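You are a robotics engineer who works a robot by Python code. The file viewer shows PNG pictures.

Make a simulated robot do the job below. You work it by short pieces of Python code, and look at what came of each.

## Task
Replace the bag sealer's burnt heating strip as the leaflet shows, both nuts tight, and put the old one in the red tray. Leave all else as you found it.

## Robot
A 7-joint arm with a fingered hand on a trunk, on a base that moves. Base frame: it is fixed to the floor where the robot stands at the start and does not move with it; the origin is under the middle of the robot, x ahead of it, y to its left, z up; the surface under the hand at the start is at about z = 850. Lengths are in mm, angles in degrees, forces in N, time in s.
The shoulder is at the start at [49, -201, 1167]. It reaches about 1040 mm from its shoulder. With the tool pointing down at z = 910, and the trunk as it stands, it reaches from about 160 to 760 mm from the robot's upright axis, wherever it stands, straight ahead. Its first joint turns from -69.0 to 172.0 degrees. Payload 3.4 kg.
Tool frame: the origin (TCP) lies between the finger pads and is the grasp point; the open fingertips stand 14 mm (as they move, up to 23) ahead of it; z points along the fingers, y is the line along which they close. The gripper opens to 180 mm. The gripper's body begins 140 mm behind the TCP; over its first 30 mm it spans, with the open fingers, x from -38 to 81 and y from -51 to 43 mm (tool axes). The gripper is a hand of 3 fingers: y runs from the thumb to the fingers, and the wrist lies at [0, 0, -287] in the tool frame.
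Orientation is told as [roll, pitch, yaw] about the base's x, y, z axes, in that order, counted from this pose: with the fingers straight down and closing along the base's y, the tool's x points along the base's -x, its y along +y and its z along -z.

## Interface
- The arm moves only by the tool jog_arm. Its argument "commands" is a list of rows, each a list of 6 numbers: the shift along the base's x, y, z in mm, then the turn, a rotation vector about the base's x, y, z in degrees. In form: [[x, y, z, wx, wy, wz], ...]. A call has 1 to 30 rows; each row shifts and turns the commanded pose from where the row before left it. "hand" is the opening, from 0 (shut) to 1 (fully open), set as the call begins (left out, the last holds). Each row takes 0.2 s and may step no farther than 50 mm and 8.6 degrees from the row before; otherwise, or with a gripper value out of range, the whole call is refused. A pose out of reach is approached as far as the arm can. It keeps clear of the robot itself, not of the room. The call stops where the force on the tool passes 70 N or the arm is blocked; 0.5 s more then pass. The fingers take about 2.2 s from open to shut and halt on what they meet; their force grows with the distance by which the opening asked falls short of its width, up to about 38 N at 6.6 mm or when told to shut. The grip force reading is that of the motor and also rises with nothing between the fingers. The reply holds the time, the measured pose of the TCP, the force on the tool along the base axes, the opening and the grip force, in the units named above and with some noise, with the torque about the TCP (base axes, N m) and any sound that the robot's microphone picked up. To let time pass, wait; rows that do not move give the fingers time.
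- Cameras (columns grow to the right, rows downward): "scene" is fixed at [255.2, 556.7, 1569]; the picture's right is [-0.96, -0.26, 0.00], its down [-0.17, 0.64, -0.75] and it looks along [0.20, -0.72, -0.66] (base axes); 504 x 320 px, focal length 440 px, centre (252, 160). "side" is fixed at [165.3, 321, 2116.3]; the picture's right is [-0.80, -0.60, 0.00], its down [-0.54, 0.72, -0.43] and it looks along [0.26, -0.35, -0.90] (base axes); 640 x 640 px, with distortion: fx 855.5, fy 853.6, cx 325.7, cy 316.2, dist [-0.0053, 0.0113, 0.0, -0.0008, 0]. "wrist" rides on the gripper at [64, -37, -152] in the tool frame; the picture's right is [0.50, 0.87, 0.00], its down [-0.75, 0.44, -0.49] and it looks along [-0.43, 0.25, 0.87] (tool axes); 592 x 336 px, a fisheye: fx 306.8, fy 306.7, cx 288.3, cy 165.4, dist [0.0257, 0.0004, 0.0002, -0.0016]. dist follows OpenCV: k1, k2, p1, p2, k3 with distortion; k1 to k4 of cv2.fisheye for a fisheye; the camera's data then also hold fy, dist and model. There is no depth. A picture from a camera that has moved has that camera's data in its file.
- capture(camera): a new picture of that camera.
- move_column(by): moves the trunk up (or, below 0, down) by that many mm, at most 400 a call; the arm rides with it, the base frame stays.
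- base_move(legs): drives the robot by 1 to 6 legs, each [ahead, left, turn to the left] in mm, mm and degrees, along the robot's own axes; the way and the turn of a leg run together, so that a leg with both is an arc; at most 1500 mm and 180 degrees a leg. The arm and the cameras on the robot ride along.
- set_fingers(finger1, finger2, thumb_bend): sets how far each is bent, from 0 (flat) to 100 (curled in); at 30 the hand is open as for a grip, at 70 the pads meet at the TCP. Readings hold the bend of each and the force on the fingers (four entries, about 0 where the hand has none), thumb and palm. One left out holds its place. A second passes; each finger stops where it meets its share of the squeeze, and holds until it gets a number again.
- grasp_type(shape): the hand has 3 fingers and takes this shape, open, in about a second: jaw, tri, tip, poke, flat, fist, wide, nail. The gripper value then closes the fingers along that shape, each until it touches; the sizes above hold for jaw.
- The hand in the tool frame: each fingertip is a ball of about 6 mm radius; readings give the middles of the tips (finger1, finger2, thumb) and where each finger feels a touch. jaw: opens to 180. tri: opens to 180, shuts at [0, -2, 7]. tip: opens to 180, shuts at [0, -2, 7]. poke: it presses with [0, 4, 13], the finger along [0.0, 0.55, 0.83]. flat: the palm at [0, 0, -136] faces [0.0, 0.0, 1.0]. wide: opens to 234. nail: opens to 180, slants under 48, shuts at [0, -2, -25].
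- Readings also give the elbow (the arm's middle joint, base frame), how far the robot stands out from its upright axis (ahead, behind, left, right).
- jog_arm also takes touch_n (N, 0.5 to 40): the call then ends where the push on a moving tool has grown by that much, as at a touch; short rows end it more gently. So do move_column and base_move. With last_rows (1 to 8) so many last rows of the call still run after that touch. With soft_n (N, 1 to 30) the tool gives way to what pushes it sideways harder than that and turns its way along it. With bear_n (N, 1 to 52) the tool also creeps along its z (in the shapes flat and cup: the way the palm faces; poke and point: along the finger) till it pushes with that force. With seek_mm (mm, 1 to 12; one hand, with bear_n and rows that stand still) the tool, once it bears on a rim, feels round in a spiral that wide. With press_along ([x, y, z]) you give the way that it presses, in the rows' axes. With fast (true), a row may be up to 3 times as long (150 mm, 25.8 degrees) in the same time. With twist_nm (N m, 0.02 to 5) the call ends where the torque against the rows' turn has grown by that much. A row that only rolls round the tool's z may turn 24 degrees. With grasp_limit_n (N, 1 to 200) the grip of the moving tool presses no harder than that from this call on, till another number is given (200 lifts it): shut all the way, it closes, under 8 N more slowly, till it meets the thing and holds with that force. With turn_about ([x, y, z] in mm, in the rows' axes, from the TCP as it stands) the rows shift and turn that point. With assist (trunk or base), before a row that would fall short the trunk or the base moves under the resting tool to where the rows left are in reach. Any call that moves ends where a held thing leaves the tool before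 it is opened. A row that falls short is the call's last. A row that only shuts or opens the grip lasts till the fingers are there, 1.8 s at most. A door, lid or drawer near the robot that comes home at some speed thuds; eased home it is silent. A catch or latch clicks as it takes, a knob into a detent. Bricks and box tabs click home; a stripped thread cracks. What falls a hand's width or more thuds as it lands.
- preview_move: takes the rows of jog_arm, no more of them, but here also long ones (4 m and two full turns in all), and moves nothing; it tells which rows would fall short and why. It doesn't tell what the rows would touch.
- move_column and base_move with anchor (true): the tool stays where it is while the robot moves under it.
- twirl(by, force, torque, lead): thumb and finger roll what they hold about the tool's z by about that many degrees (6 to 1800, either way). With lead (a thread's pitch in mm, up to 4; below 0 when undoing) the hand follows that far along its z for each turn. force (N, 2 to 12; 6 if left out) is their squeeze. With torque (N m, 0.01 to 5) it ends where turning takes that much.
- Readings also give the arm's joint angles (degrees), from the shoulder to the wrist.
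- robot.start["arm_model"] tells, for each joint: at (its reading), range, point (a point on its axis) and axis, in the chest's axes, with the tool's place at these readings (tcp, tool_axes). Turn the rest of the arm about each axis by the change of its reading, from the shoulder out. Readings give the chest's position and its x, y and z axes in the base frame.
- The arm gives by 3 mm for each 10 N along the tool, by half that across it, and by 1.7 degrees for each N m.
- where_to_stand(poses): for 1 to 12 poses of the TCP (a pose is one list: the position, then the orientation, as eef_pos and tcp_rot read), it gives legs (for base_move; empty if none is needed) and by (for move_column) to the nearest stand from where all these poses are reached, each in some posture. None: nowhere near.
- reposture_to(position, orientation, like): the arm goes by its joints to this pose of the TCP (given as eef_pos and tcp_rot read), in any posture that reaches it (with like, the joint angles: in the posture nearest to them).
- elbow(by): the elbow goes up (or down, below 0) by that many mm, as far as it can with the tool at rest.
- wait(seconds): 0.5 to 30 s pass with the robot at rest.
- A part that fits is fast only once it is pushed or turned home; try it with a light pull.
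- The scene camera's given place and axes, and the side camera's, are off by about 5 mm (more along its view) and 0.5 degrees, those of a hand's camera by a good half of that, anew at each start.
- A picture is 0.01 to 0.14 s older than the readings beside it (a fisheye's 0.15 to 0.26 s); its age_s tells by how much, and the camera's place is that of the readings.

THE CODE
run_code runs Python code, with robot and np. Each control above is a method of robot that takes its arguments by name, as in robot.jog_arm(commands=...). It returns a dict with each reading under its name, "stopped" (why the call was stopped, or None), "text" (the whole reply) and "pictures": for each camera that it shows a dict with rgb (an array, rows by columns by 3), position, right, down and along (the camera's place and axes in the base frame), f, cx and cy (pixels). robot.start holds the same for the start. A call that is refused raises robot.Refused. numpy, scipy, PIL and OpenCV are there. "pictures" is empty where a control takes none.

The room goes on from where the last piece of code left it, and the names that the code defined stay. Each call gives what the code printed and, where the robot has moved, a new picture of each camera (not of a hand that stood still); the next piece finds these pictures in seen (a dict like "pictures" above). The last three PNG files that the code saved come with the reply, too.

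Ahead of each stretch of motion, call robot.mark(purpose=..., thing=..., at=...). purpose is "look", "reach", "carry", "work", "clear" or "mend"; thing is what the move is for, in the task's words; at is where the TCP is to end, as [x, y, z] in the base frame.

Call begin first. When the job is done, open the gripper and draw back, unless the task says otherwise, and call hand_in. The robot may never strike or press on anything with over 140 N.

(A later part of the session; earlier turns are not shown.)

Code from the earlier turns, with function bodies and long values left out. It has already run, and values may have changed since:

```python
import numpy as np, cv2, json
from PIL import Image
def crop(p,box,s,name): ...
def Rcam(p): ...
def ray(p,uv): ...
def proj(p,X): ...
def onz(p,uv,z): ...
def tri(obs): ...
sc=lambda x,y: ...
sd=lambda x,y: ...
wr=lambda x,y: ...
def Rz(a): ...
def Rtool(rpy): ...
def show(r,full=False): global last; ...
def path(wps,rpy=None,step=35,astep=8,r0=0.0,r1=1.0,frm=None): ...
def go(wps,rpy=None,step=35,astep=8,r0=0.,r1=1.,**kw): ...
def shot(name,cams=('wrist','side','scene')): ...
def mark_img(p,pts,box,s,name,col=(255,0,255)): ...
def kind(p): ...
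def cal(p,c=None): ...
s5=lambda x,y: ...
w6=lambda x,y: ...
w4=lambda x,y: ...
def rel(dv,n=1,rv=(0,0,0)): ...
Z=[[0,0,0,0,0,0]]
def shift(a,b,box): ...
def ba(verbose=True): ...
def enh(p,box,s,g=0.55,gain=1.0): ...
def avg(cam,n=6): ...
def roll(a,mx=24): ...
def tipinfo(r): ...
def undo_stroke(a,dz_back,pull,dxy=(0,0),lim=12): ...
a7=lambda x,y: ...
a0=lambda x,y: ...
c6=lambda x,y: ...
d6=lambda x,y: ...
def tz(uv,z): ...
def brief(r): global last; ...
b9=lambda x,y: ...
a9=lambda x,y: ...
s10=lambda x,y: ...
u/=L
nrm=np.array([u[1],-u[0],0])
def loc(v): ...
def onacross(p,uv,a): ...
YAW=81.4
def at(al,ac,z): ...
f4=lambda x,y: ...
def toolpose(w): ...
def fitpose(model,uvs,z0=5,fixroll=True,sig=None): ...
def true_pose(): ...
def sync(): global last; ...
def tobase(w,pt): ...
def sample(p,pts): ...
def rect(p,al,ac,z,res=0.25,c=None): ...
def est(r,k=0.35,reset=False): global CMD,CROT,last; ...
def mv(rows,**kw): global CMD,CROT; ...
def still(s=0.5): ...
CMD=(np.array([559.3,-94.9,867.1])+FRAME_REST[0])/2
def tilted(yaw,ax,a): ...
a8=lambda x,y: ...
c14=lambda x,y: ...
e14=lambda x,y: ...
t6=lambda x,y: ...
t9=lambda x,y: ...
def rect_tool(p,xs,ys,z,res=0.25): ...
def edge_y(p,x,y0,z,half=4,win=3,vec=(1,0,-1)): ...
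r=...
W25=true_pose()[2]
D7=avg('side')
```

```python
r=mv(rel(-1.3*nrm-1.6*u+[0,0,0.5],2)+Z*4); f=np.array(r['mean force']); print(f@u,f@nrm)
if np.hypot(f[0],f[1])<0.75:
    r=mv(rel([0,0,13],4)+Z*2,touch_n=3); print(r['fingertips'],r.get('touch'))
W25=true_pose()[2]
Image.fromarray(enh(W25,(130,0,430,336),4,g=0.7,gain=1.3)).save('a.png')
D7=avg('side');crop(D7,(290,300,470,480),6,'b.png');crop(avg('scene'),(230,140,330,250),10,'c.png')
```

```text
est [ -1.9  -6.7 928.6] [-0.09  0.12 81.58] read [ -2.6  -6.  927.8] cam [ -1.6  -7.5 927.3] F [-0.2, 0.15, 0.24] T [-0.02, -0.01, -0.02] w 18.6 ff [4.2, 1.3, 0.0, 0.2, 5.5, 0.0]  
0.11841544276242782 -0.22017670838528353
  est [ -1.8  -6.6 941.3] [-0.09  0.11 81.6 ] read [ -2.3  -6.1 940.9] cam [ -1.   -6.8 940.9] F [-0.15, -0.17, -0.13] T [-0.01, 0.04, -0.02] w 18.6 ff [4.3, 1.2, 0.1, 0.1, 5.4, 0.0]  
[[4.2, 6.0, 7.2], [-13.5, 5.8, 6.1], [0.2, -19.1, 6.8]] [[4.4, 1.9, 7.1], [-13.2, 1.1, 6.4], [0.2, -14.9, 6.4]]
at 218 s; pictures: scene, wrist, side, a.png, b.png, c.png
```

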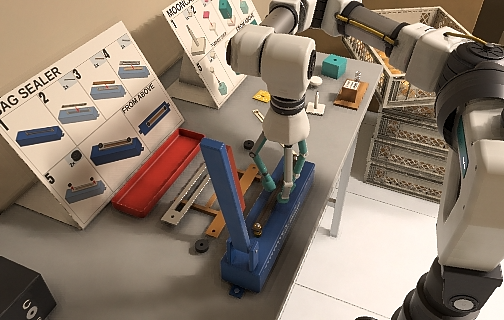

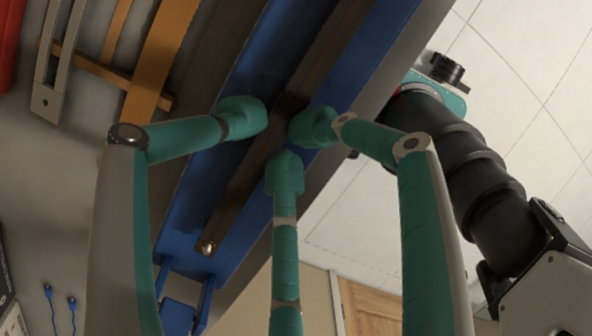

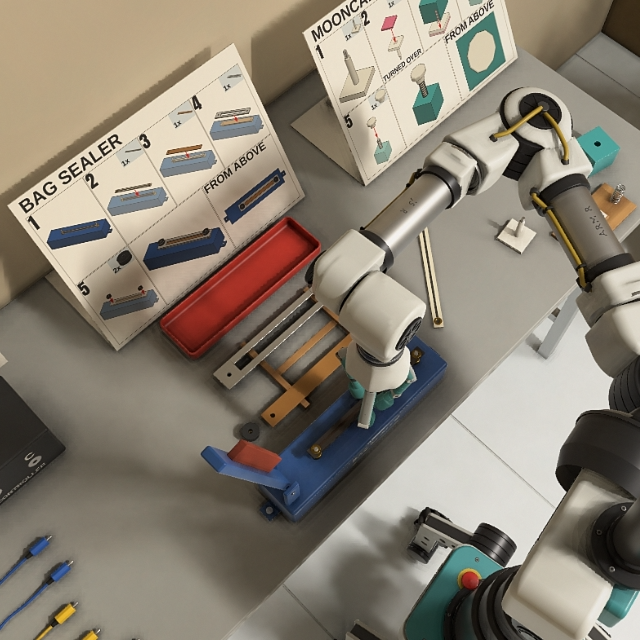

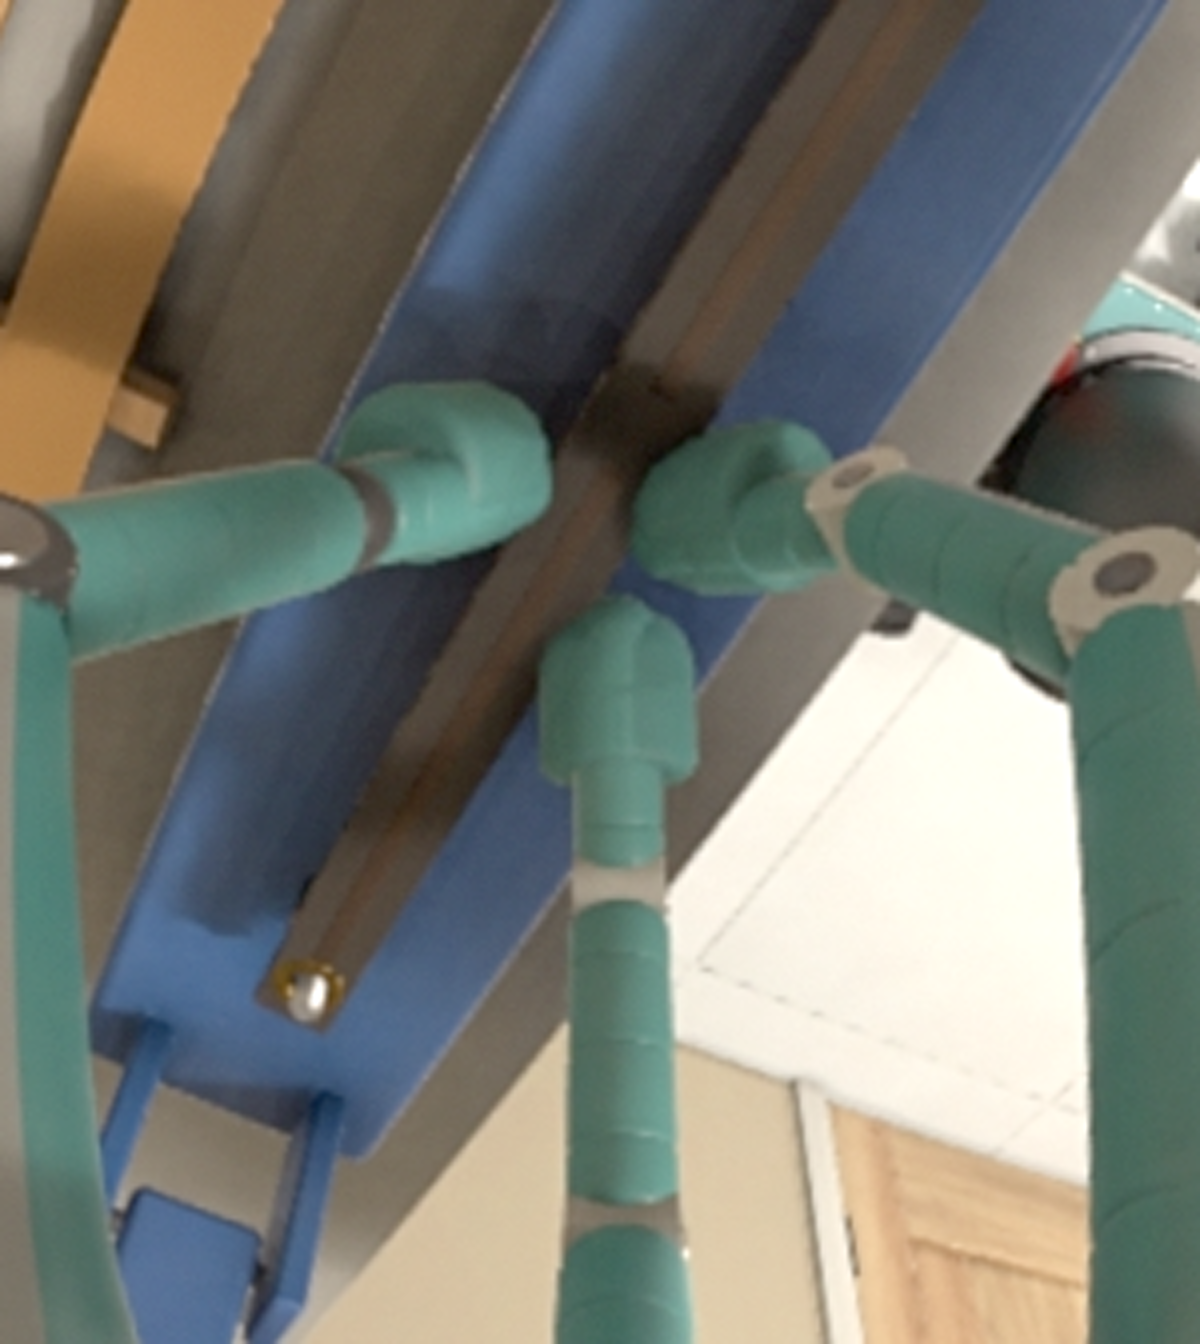

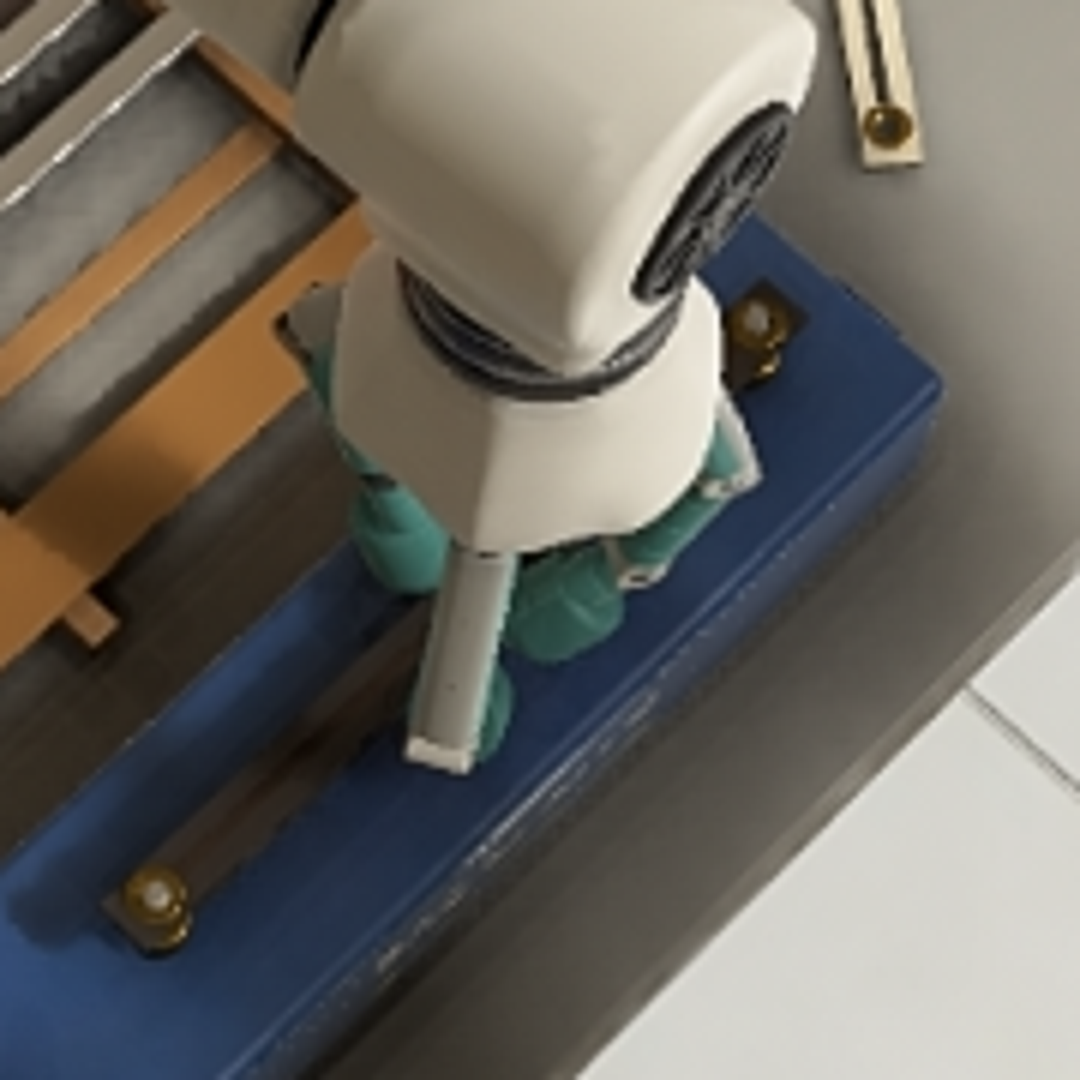

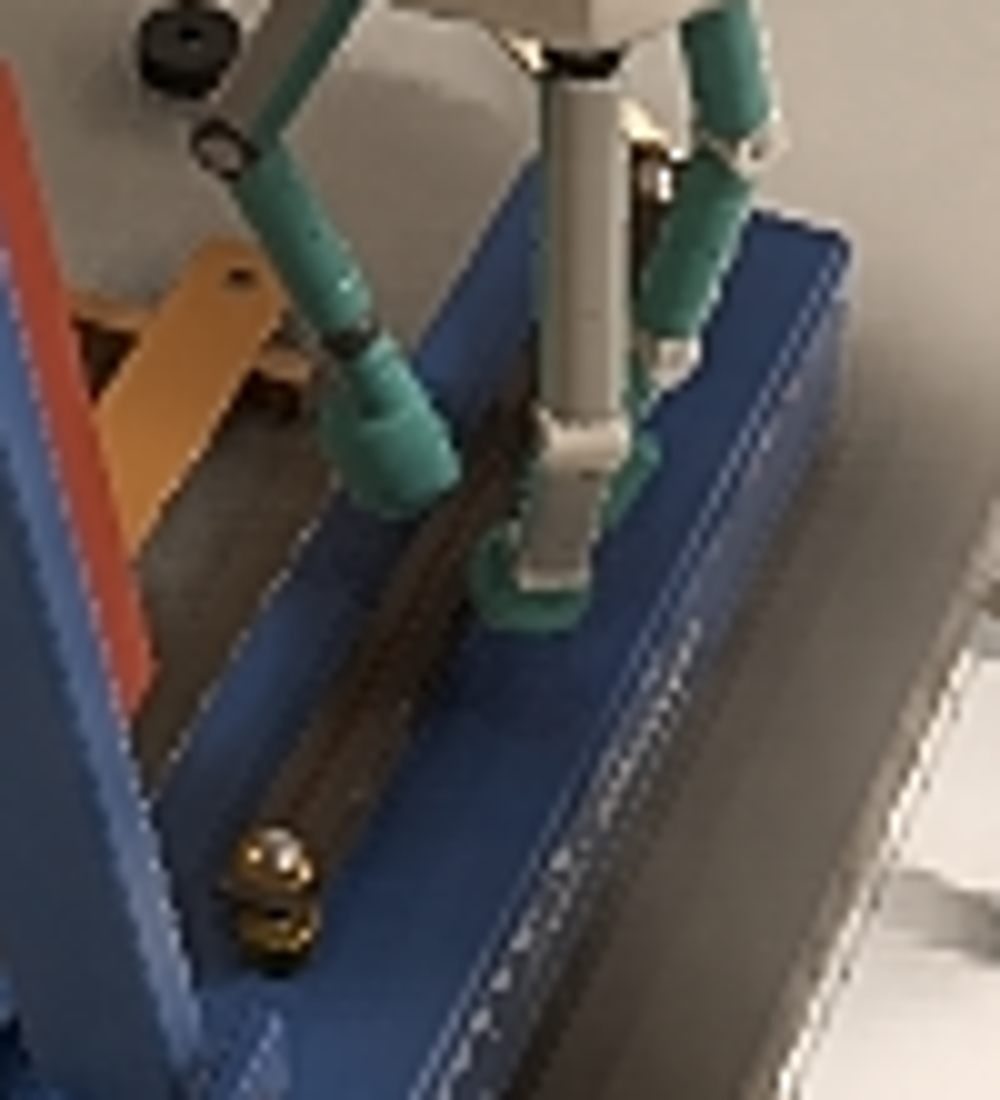

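```python
r=mv(rel([0,0,20],5)+Z,touch_n=3); t=r.get('touch'); print(t)
W26=true_pose()[2]
ok=(not r['stopped']) and all(q is not None and 4<q[2]<10 for q in t)
Image.fromarray(enh(W26,(130,0,430,336),3,g=0.7,gain=1.3)).save('a.png')
if ok:
    r=mv(path([at(-2,0,972),at(-22,250,950),at(-22,292,920),at(-22,292,888)],[0,0,YAW],step=26)); print(r.get('touch'))
    W27=still(); Image.fromarray(enh(W27,(130,0,430,336),4,g=0.8)).save('b.png')
    D8=avg('side',10); S8=avg('scene',10); crop(D8,(290,300,470,480),6,'c.png')
```

```text
est [ -1.7  -6.5 961.4] [-0.09  0.12 81.58] read [ -1.   -6.7 961.5] cam [ -2.2  -5.9 961.6] F [-0.4, 0.1, -0.1] T [-0.02, 0.03, -0.02] w 18.4 ff [4.5, 1.0, 0.0, 0.1, 5.5, 0.1]  
[[3.8, 0.7, 6.7], [-13.2, 1.6, 6.0], [0.5, -15.6, 5.9]]
  est [-22.3 292.6 887.7] [-0.06 -0.01 81.28] read [-23.4 294.6 887.5] cam [-22.3 292.5 886.8] F [-0.7, -0.5, -0.8] T [-0.01, 0.03, -0.03] w 18.4 ff [4.4, 1.2, 0.1, 0.0, 5.6, 0.0]  
[[3.0, 0.9, 6.9], [-14.4, 0.9, 6.3], [0.0, -15.5, 6.7]]
  est [-22.3 292.6 887.7] [-0.06 -0.01 81.28] read [-23.3 294.7 887.3] cam [-22.2 292.6 886.6] F [-0.09, 0.1, -0.45] T [0.0, 0.02, 0.0] w 18.4 ff [4.4, 1.2, 0.0, 0.0, 5.5, 0.1]
at 224 s; pictures: scene, wrist, side, a.png, b.png, c.png
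```

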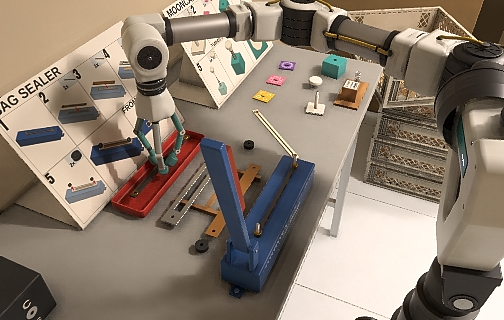

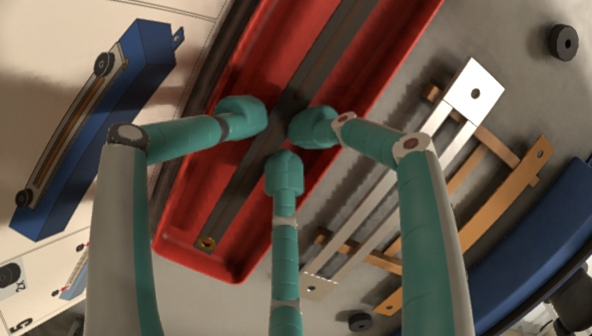

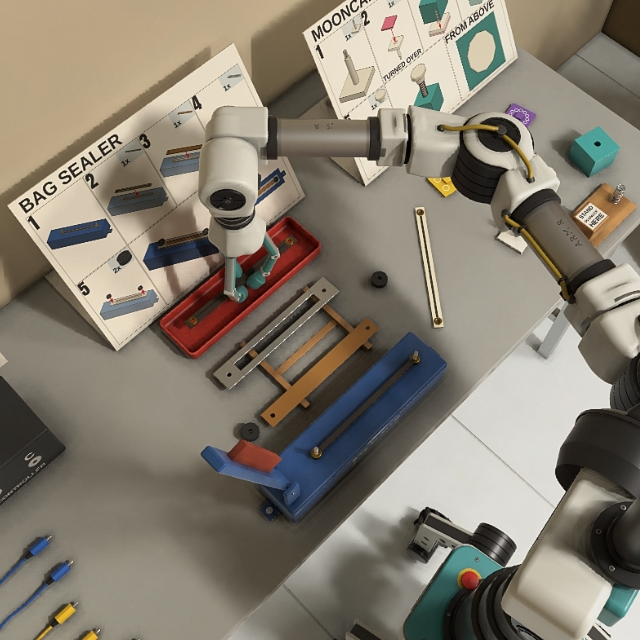

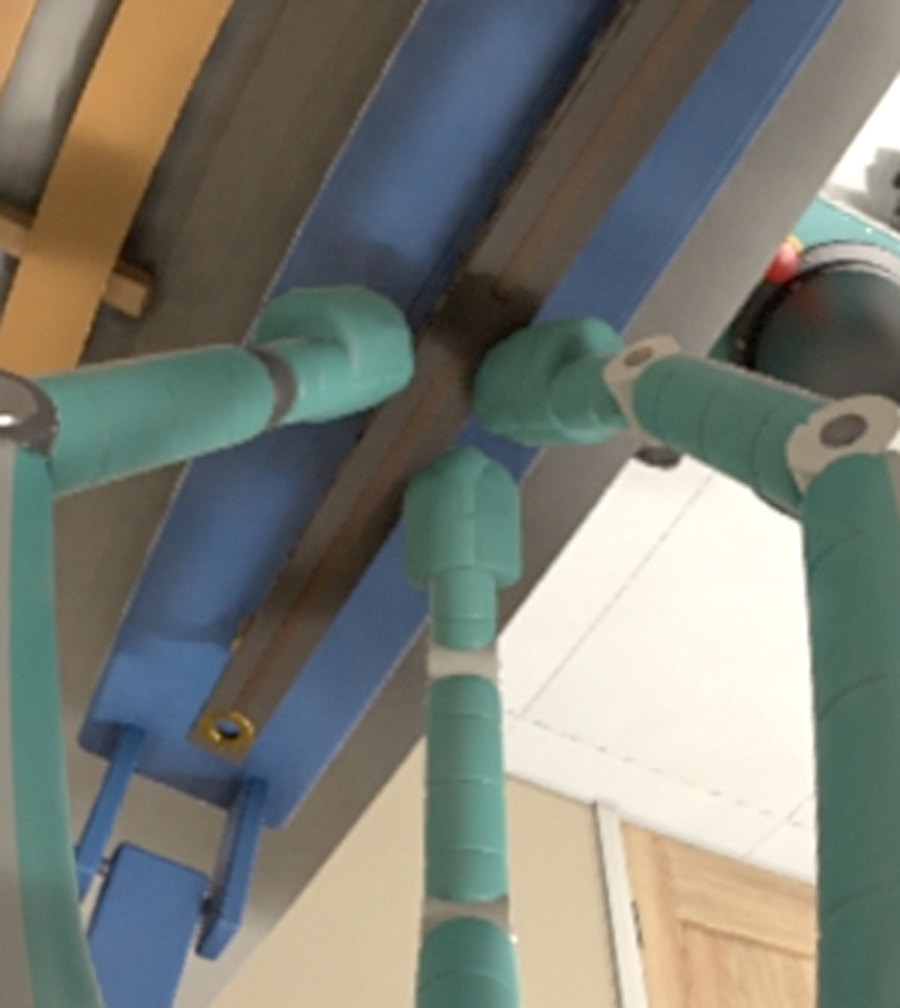

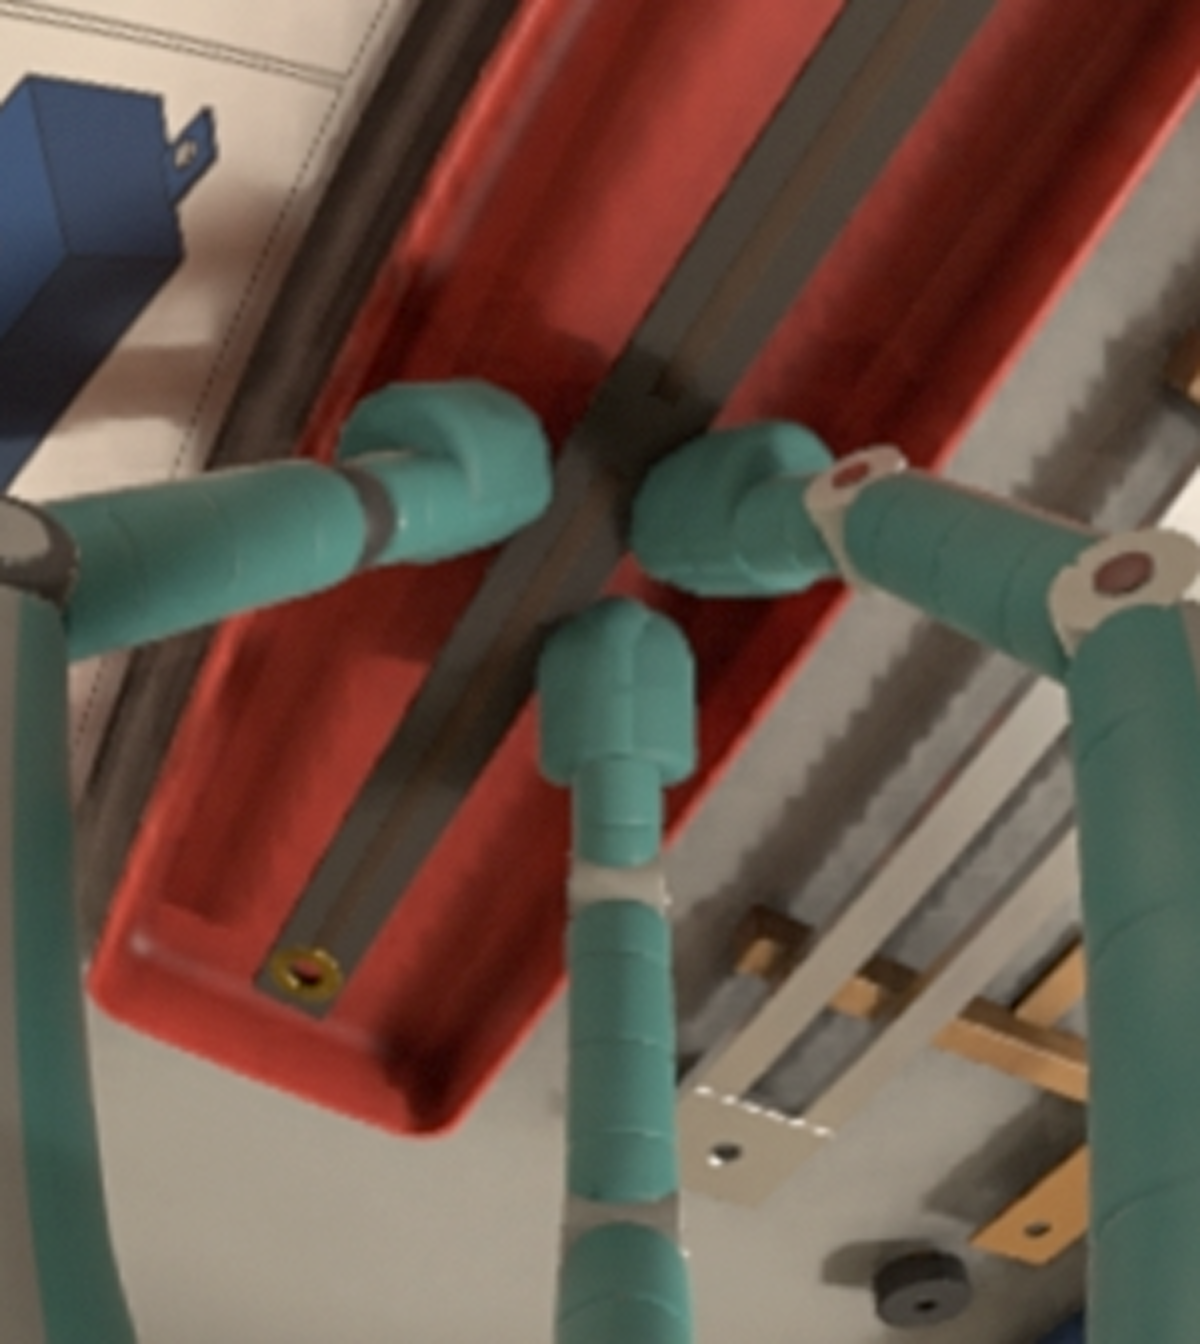

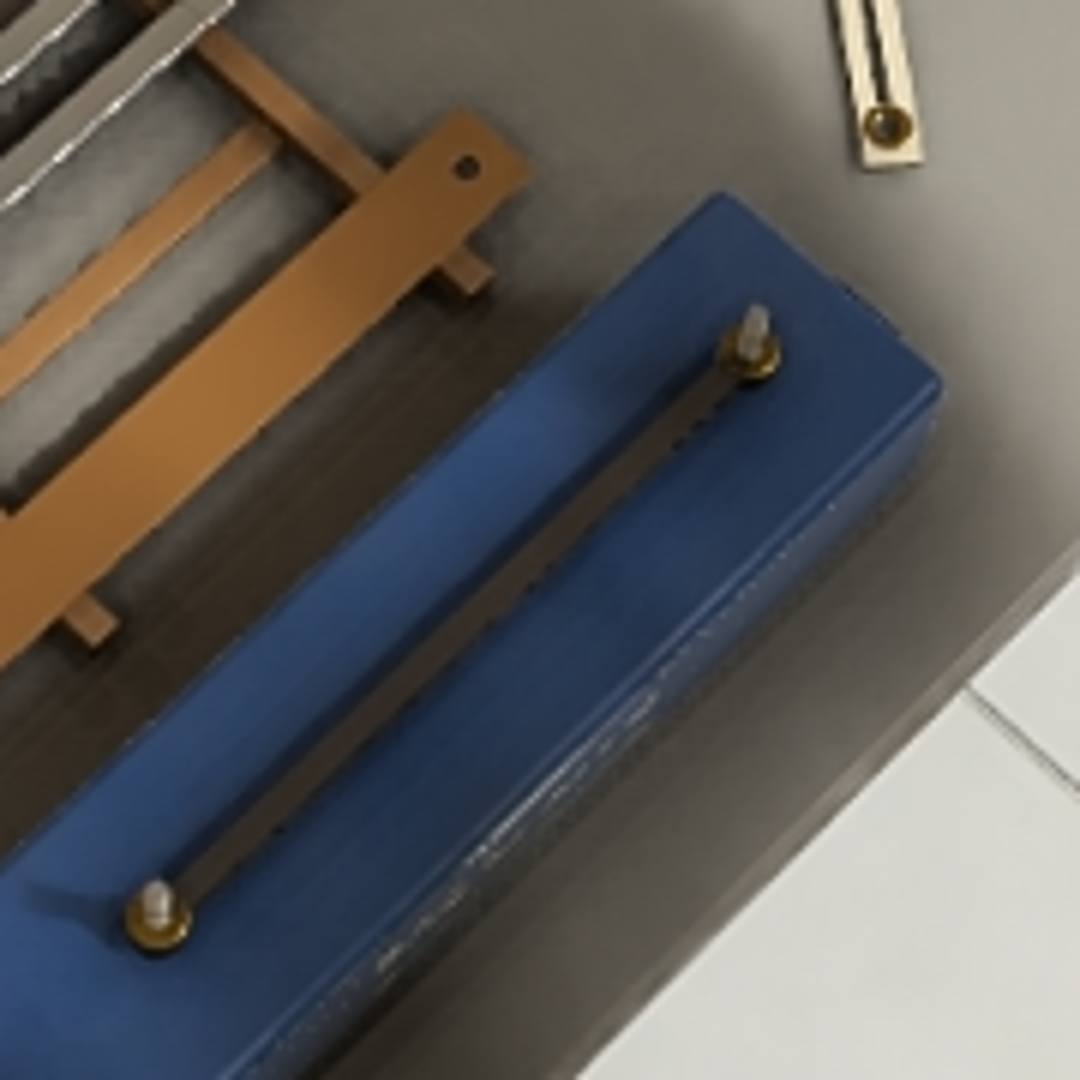

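```python
print([tz(f4(*q),17).round(1) for q in [(480,65),(300,440),(1190,115),(850,592),(90,990),(440,1135)]])
r=mv(rel([0,0,-12],2)+rel([0,0,-12],7),touch_n=2.5); print(r['fingertips'],r.get('touch'))
robot.mark(purpose='clear',thing='burnt heating strip',at=at(-22,292,900).round(1).tolist())
r=mv([[0,0,0.8,0,0,0]]+Z*2,hand=0.16); print(r['fingertips'])
W28=still(); Image.fromarray(enh(W28,(130,0,430,336),4,g=0.8)).save('b.png')
```

```text
[array([ 49.4, -50.1,  17. ]), array([-12.6, -48.9,  17. ]), array([97.8, 39.3, 17. ]), array([ 7. , 38.1, 17. ]), array([-147.4,  -46. ,   17. ]), array([-148. ,   37.2,   17. ])]
  est [-22.4 291.8 868.4] [-0.21 -0.09 81.09] read [-22.7 291.6 867.9] cam [-22.  291.9 868.8] F [0.3, 0.3, 1.3] T [0.01, -0.02, 0.0] w 17.9 ff [6.2, 1.1, 0.1, 0.0, 5.7, 0.1] stopped in row 9: the force on the tool changed by as much a 
[[3.6, 4.7, 7.1], [-12.1, 5.9, 6.3], [0.2, -19.1, 6.8]] [[3.8, 2.0, 9.5], [-12.0, 1.0, 7.3], [0.3, -14.7, 6.7]]
  est [-22.1 291.8 869.1] [-0.21 -0.11 81.07] read [-22.5 291.2 869.4] cam [-20.9 292.3 868.8] F [-0.21, 0.02, -0.39] T [-0.02, -0.01, -0.01] w 28.4 ff [0.0, 0.0, 0.0, 0.0, 0.1, 0.0]  
[[19.0, 10.5, 7.6], [-18.0, 9.6, 6.5], [-0.2, -20.3, 7.6]]
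  est [-22.1 291.8 869.1] [-0.21 -0.11 81.07] read [-22.5 291.2 869.3] cam [-20.9 292.3 868.8] F [-0.33, 0.2, -0.02] T [0.02, 0.01, 0.01] w 28.4 ff [0.1, 0.0, 0.1, 0.0, 0.0, 0.0]
at 228 s; pictures: scene, wrist, side, b.png
```

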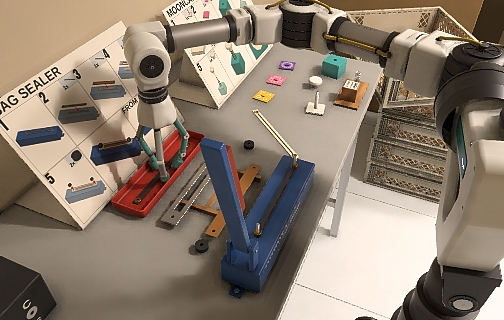

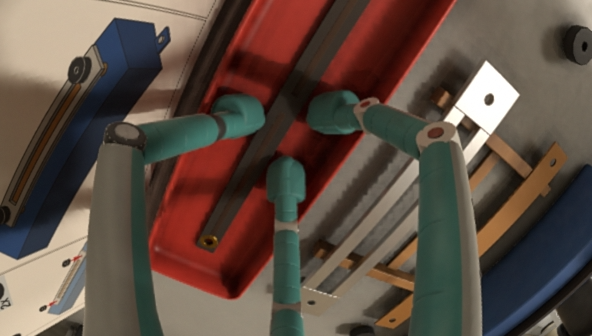

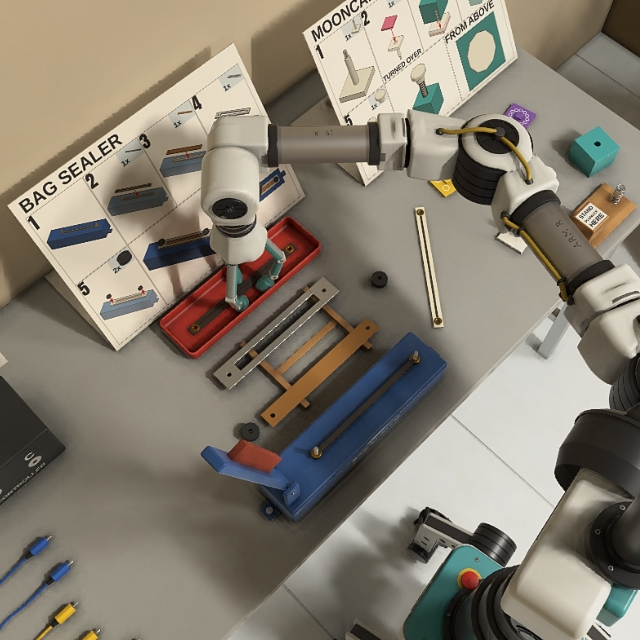

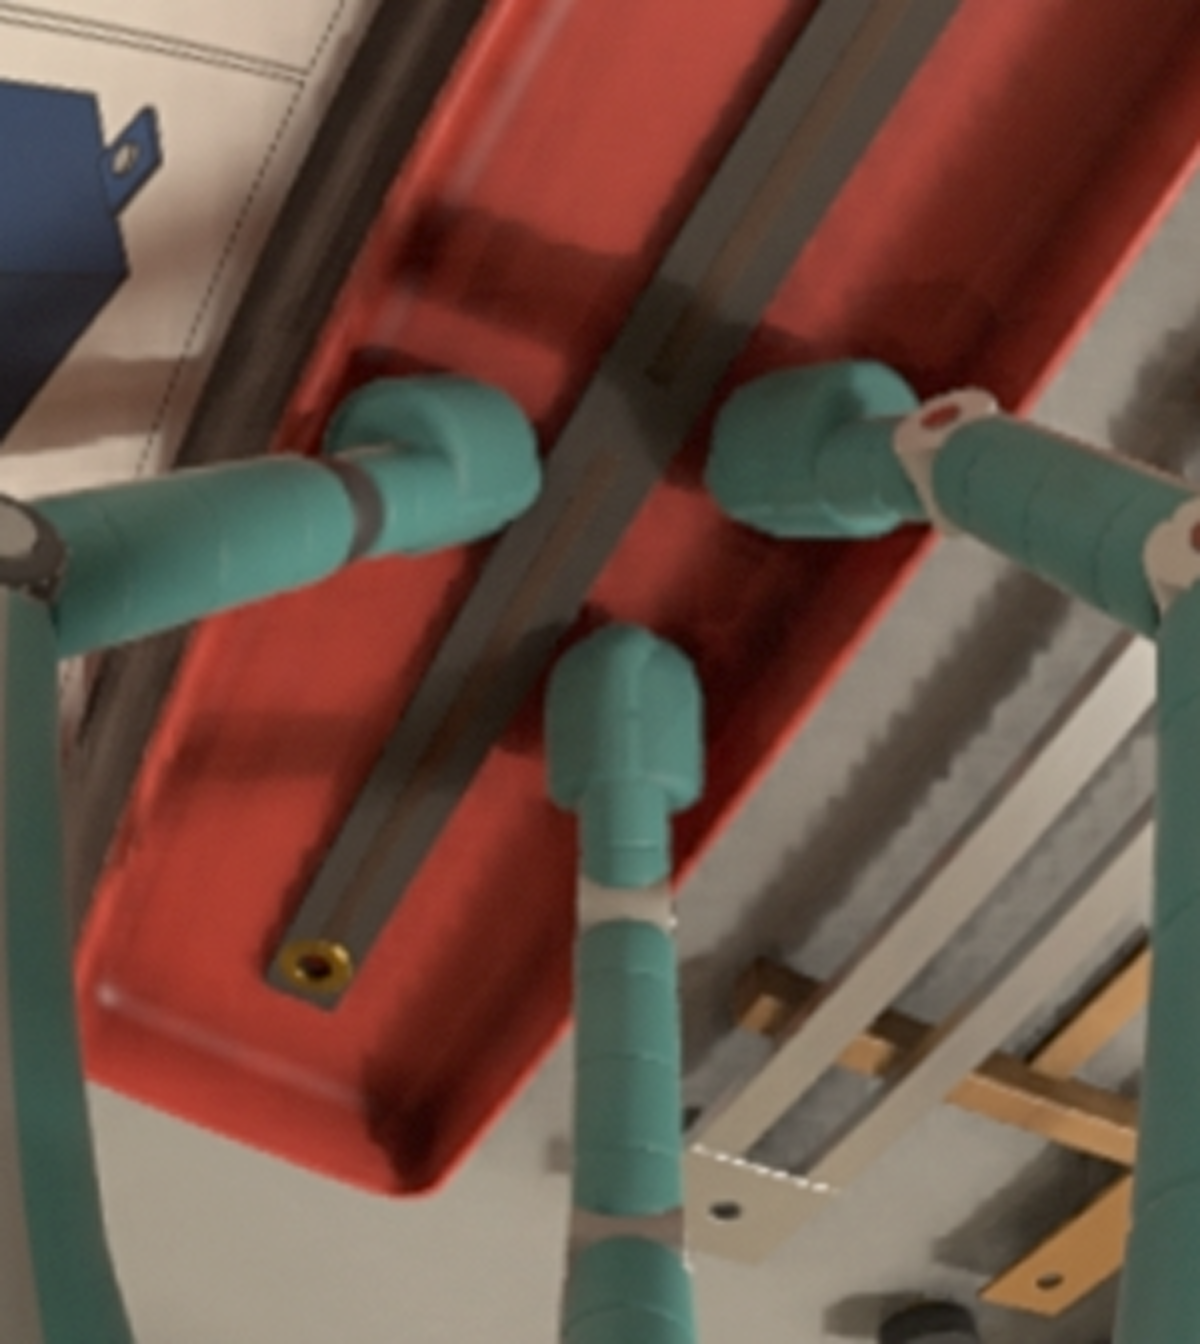

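```python
E1=np.array([511.7,-425.7,853.4]); E2=np.array([372.2,-268.1,853.4]); C=(E1+E2)/2
u2=(E2-E1)/np.linalg.norm(E2-E1); n2=np.array([u2[1],-u2[0],0]); Y2=np.degrees(np.arctan2(u2[1],u2[0])); print(C,Y2)
G=C-4*n2
robot.mark(purpose='reach',thing='new heating strip',at=[G[0].round(1),G[1].round(1),860])
r=mv(path([at(-22,292,925),[560,-230,950],[G[0],G[1],945]],[0,0,Y2],step=34,r0=0.2))
r=robot.grasp_type(shape='nail'); est(r,k=0); print(r['fingertips'],r['shape'])
r=mv(path([[G[0],G[1],885]],[0,0,Y2],step=9),hand=30/180); print(r['fingertips'],r['bend'])
r=robot.wait(seconds=0.5); W29=est(r,k=0); print(r['fingertips'],r['bend'])
Image.fromarray(enh(W29,(130,0,430,336),4,g=0.8)).save('a.png')
crop(avg('side'),(350,170,500,340),7,'b.png'); crop(avg('scene'),(220,60,330,170),10,'c.png')
```

```text
[ 441.95 -346.9   853.4 ] 131.51372115919017
  est [-274.4  109.3  945.9] [ -0.05   0.   131.51] read [-274.9  109.   946.7] cam [-274.1  107.9  948.6] F [0.7, 0.1, -0.2] T [0.0, 0.01, 0.01] w 28.4 ff [0.0, 0.0, 0.0, 0.1, 0.1, 0.0]  
  est [-274.4  109.3  945.9] [ -0.05   0.   131.51] read [-275.1  108.8  946.7] cam [-274.3  107.7  948.6] F [0.2, -0.4, -0.2] T [0.0, -0.03, -0.02] w 178.0 ff [0.0, 0.1, 0.0, 0.0, 0.0, 0.0]  
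[[82.7, 47.5, 7.4], [-81.6, 46.8, 6.7], [-0.4, -95.8, 6.9]] nail
  est [-274.5  110.1  884.8] [ -0.02  -0.01 131.51] read [-275.3  111.7  884.7] cam [-274.4  110.1  884.1] F [0.0, -0.6, -0.3] T [0.0, 0.02, 0.02] w 33.0 ff [0.0, 0.1, 0.0, 0.1, 0.1, 0.0]  
[[19.9, 11.1, -24.8], [-19.9, 11.7, -24.6], [0.1, -19.7, -26.3]] [68.0, 68.0, 48.0]
  est [-274.5  110.1  884.8] [ -0.02  -0.01 131.51] read [-275.3  111.6  884.7] cam [-274.3  110.1  884.2] F [0.27, -0.04, -0.07] T [-0.01, 0.01, 0.01] w 29.7 ff [0.0, 0.1, 0.0, 0.0, 0.0, 0.0]  
[[17.5, 10.3, -25.9], [-18.3, 11.1, -25.1], [-0.4, -21.5, -25.2]] [69.0, 69.0, 48.0]
at 236 s; pictures: scene, wrist, side, a.png, b.png, c.png
```

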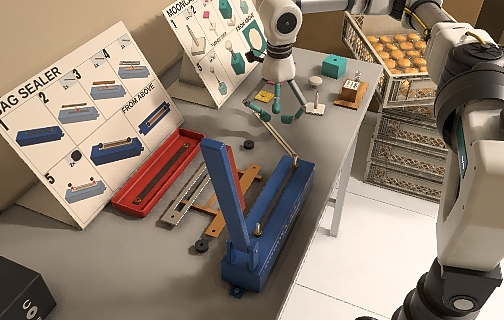

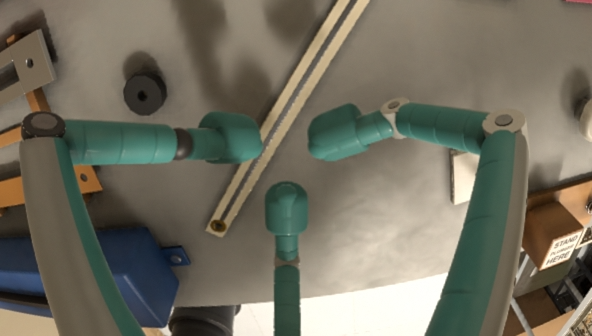

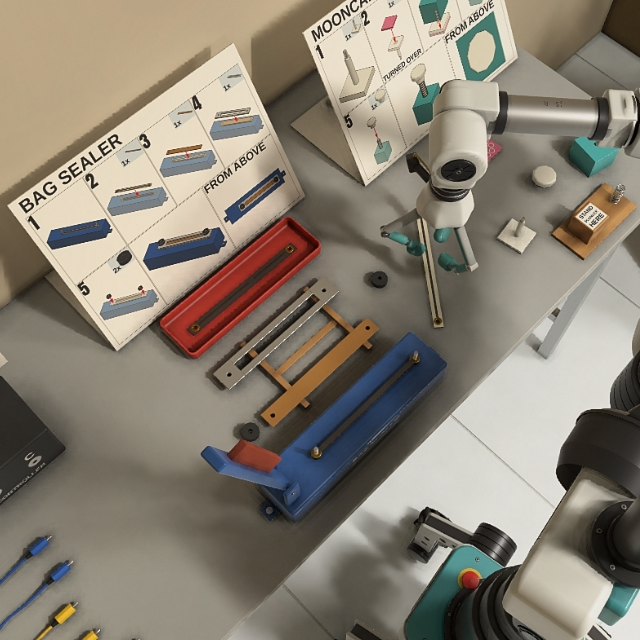

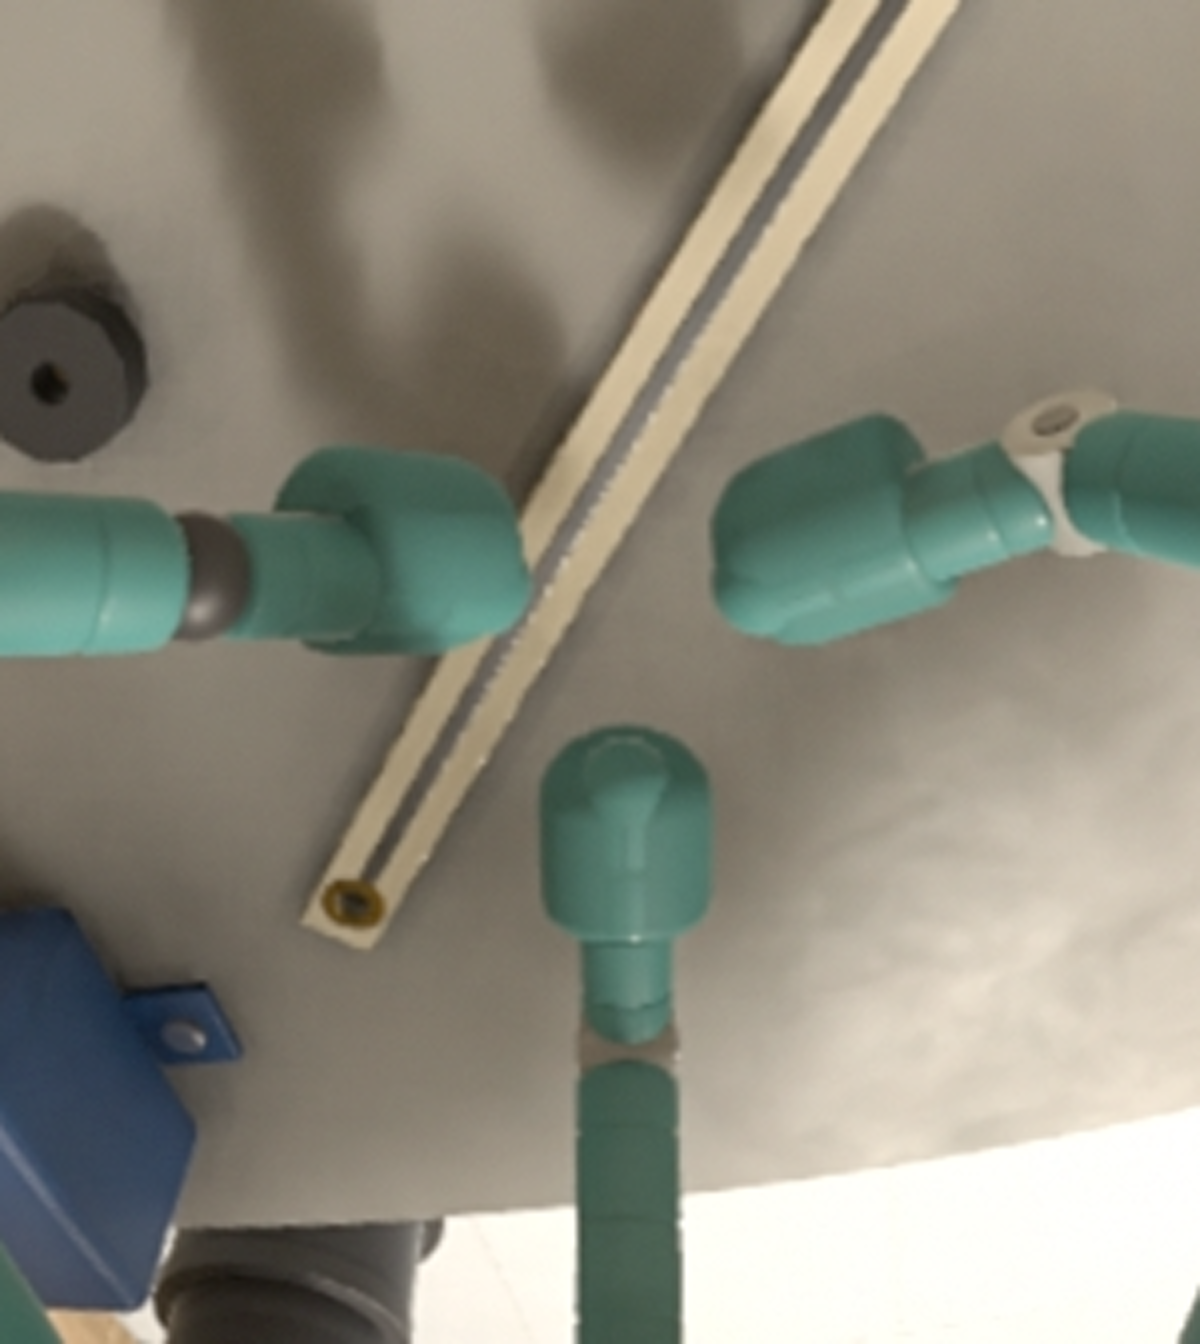

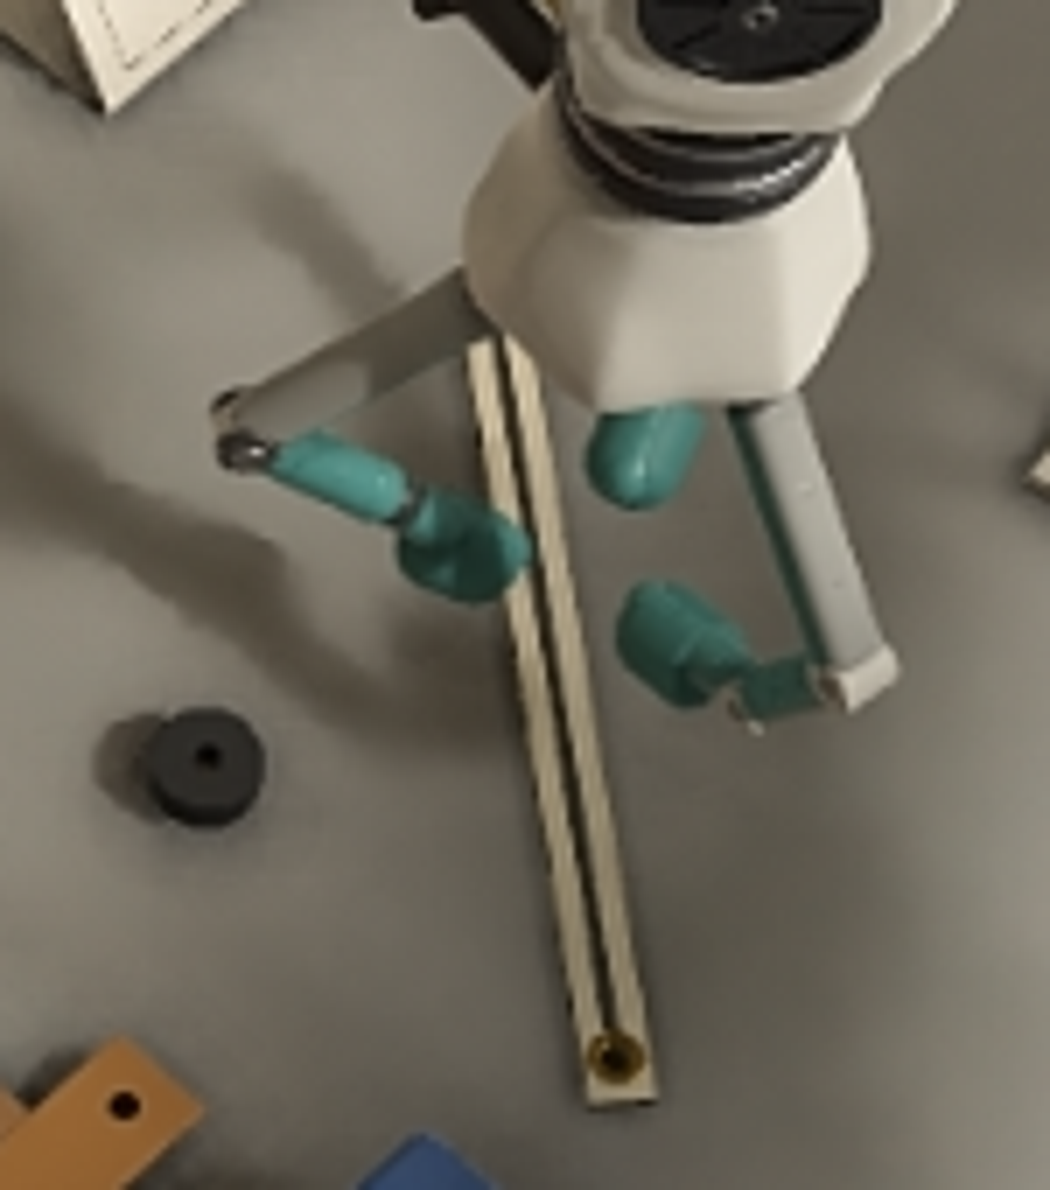

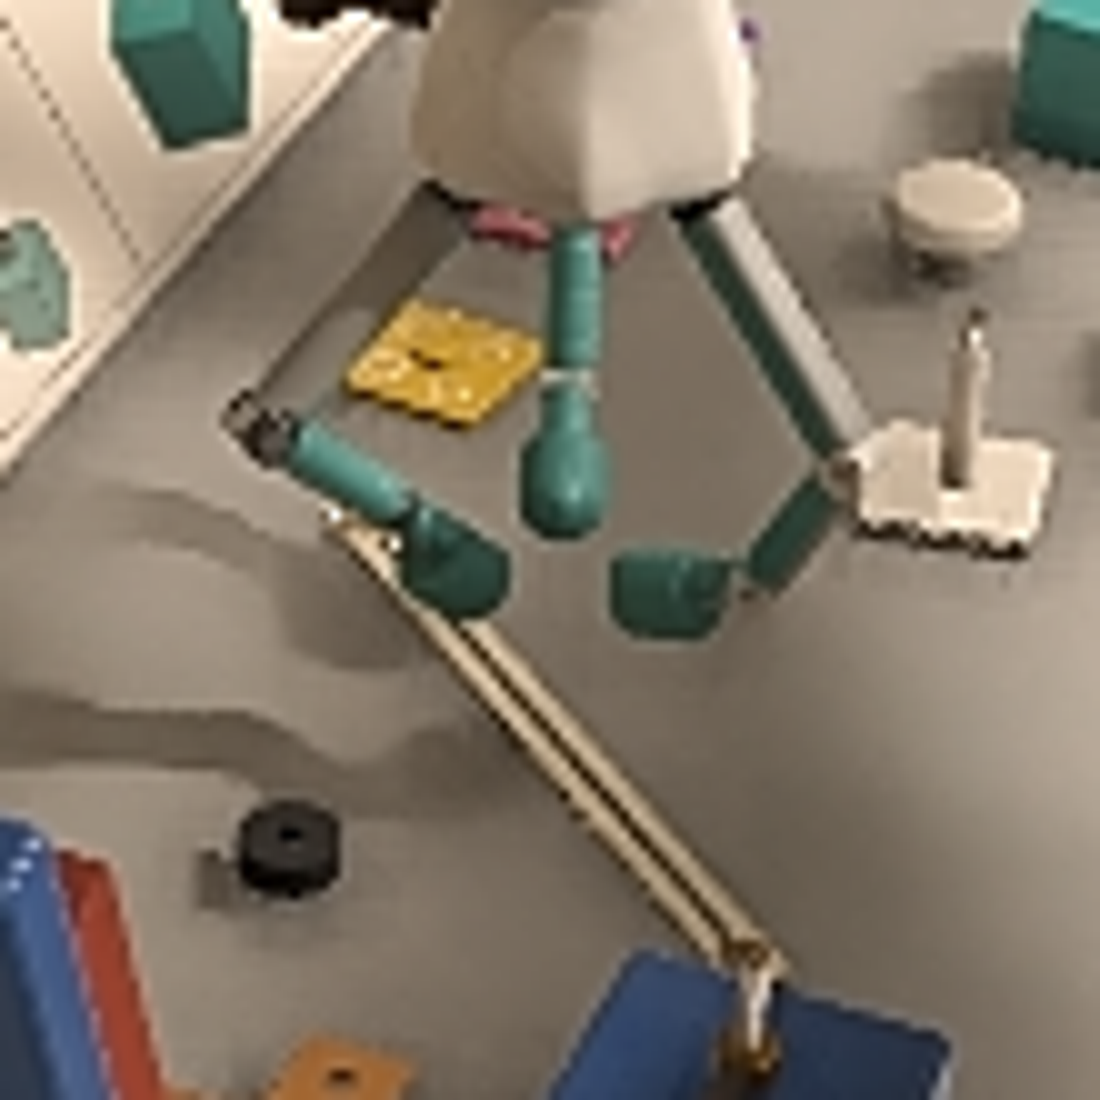

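```python
W29=avg('wrist'); zz=31.2
for x in (85,70,55,40,25,-45,-65,-85):
    a,b=edge_y(W29,x,-12,zz,vec=(1,1,0)),edge_y(W29,x,4,zz,vec=(1,1,0)); print(x,round(a,2),round(b,2),round((a+b)/2,2),round(b-a,2))
print('eyelet',tz(f4(353,902),zz),'corners',tz(f4(302,922),zz),tz(f4(371,951),zz))
print('nutB top',tz(f4(48,382),884.6-865.4),tobase(W29,tz(f4(48,382),884.6-865.4)))
```

```text
85 -11.08 4.59 -3.25 15.67
70 -11.31 4.6 -3.36 15.91
55 -11.34 4.69 -3.33 16.03
40 -11.25 4.67 -3.29 15.92
25 -11.2 4.74 -3.23 15.94
-45 -11.1 4.84 -3.13 15.94
-65 -10.91 4.95 -2.98 15.86
-85 -10.99 5.24 -2.87 16.23
eyelet [-105.31   -3.28   31.2 ] corners [-116.31  -10.59   31.2 ] [-116.14    5.23   31.2 ]
nutB top [-23.86 -90.44  19.2 ] [[ 491.4  -271.78  865.04]]
at 236 s; pictures: none, as the robot has not moved
```

```python
robot.mark(purpose='reach',thing='new heating strip',at=[437.5,-350.5,834])
r=mv(path([CMD-2.3*n2+0.7*u2+[0,0,-35]],[0,0,Y2-0.1],step=10),hand=44/180); print(r['fingertips'])
r=mv(rel([0,0,-24],12),touch_n=3); print(r['fingertips'],r.get('touch'))
r=robot.wait(seconds=0.5); W30=est(r,k=0); print(r['fingertips'],r.get('touch'))
Image.fromarray(enh(W30,(130,0,430,336),4,g=0.8)).save('a.png')
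crop(avg('side'),(350,170,500,340),7,'b.png'); crop(avg('scene'),(220,70,330,180),10,'c.png')
```

```text
est [-275.6  108.4  849.6] [ -0.01  -0.   131.45] read [-275.4  109.3  849. ] cam [-274.9  108.3  849.7] F [0.3, -0.1, 0.2] T [-0.03, -0.01, 0.01] w 43.6 ff [0.0, 0.0, 0.0, 0.0, 0.0, 0.0]  
[[23.9, 14.3, -25.9], [-25.4, 13.8, -24.2], [-0.6, -28.1, -24.9]]
  est [-276.   107.9  833. ] [ -0.13  -0.03 131.54] read [-275.4  108.3  832.8] cam [-276.6  107.6  833.2] F [0.4, -0.2, 2.8] T [0.06, -0.05, -0.02] w 44.3 ff [0.0, 0.1, 0.0, 0.0, 2.0, 0.0] stopped in row 12: the force on the tool changed by as much  
[[25.5, 13.4, -25.7], [-25.4, 13.8, -24.2], [-0.6, -28.1, -24.9]] [None, None, [-0.4, -28.1, -18.8]]
  est [-276.   107.9  833. ] [ -0.13  -0.03 131.54] read [-275.1  108.5  833.2] cam [-276.4  107.7  833.6] F [0.18, -0.07, 2.38] T [0.05, -0.06, 0.03] w 44.1 ff [0.0, 0.0, 0.0, 0.0, 2.8, 0.0]  
[[25.5, 13.4, -25.7], [-25.4, 13.8, -24.2], [-0.6, -28.1, -24.9]] [None, None, [0.1, -28.5, -16.6]]
at 241 s; pictures: scene, wrist, side, a.png, b.png, c.png
```

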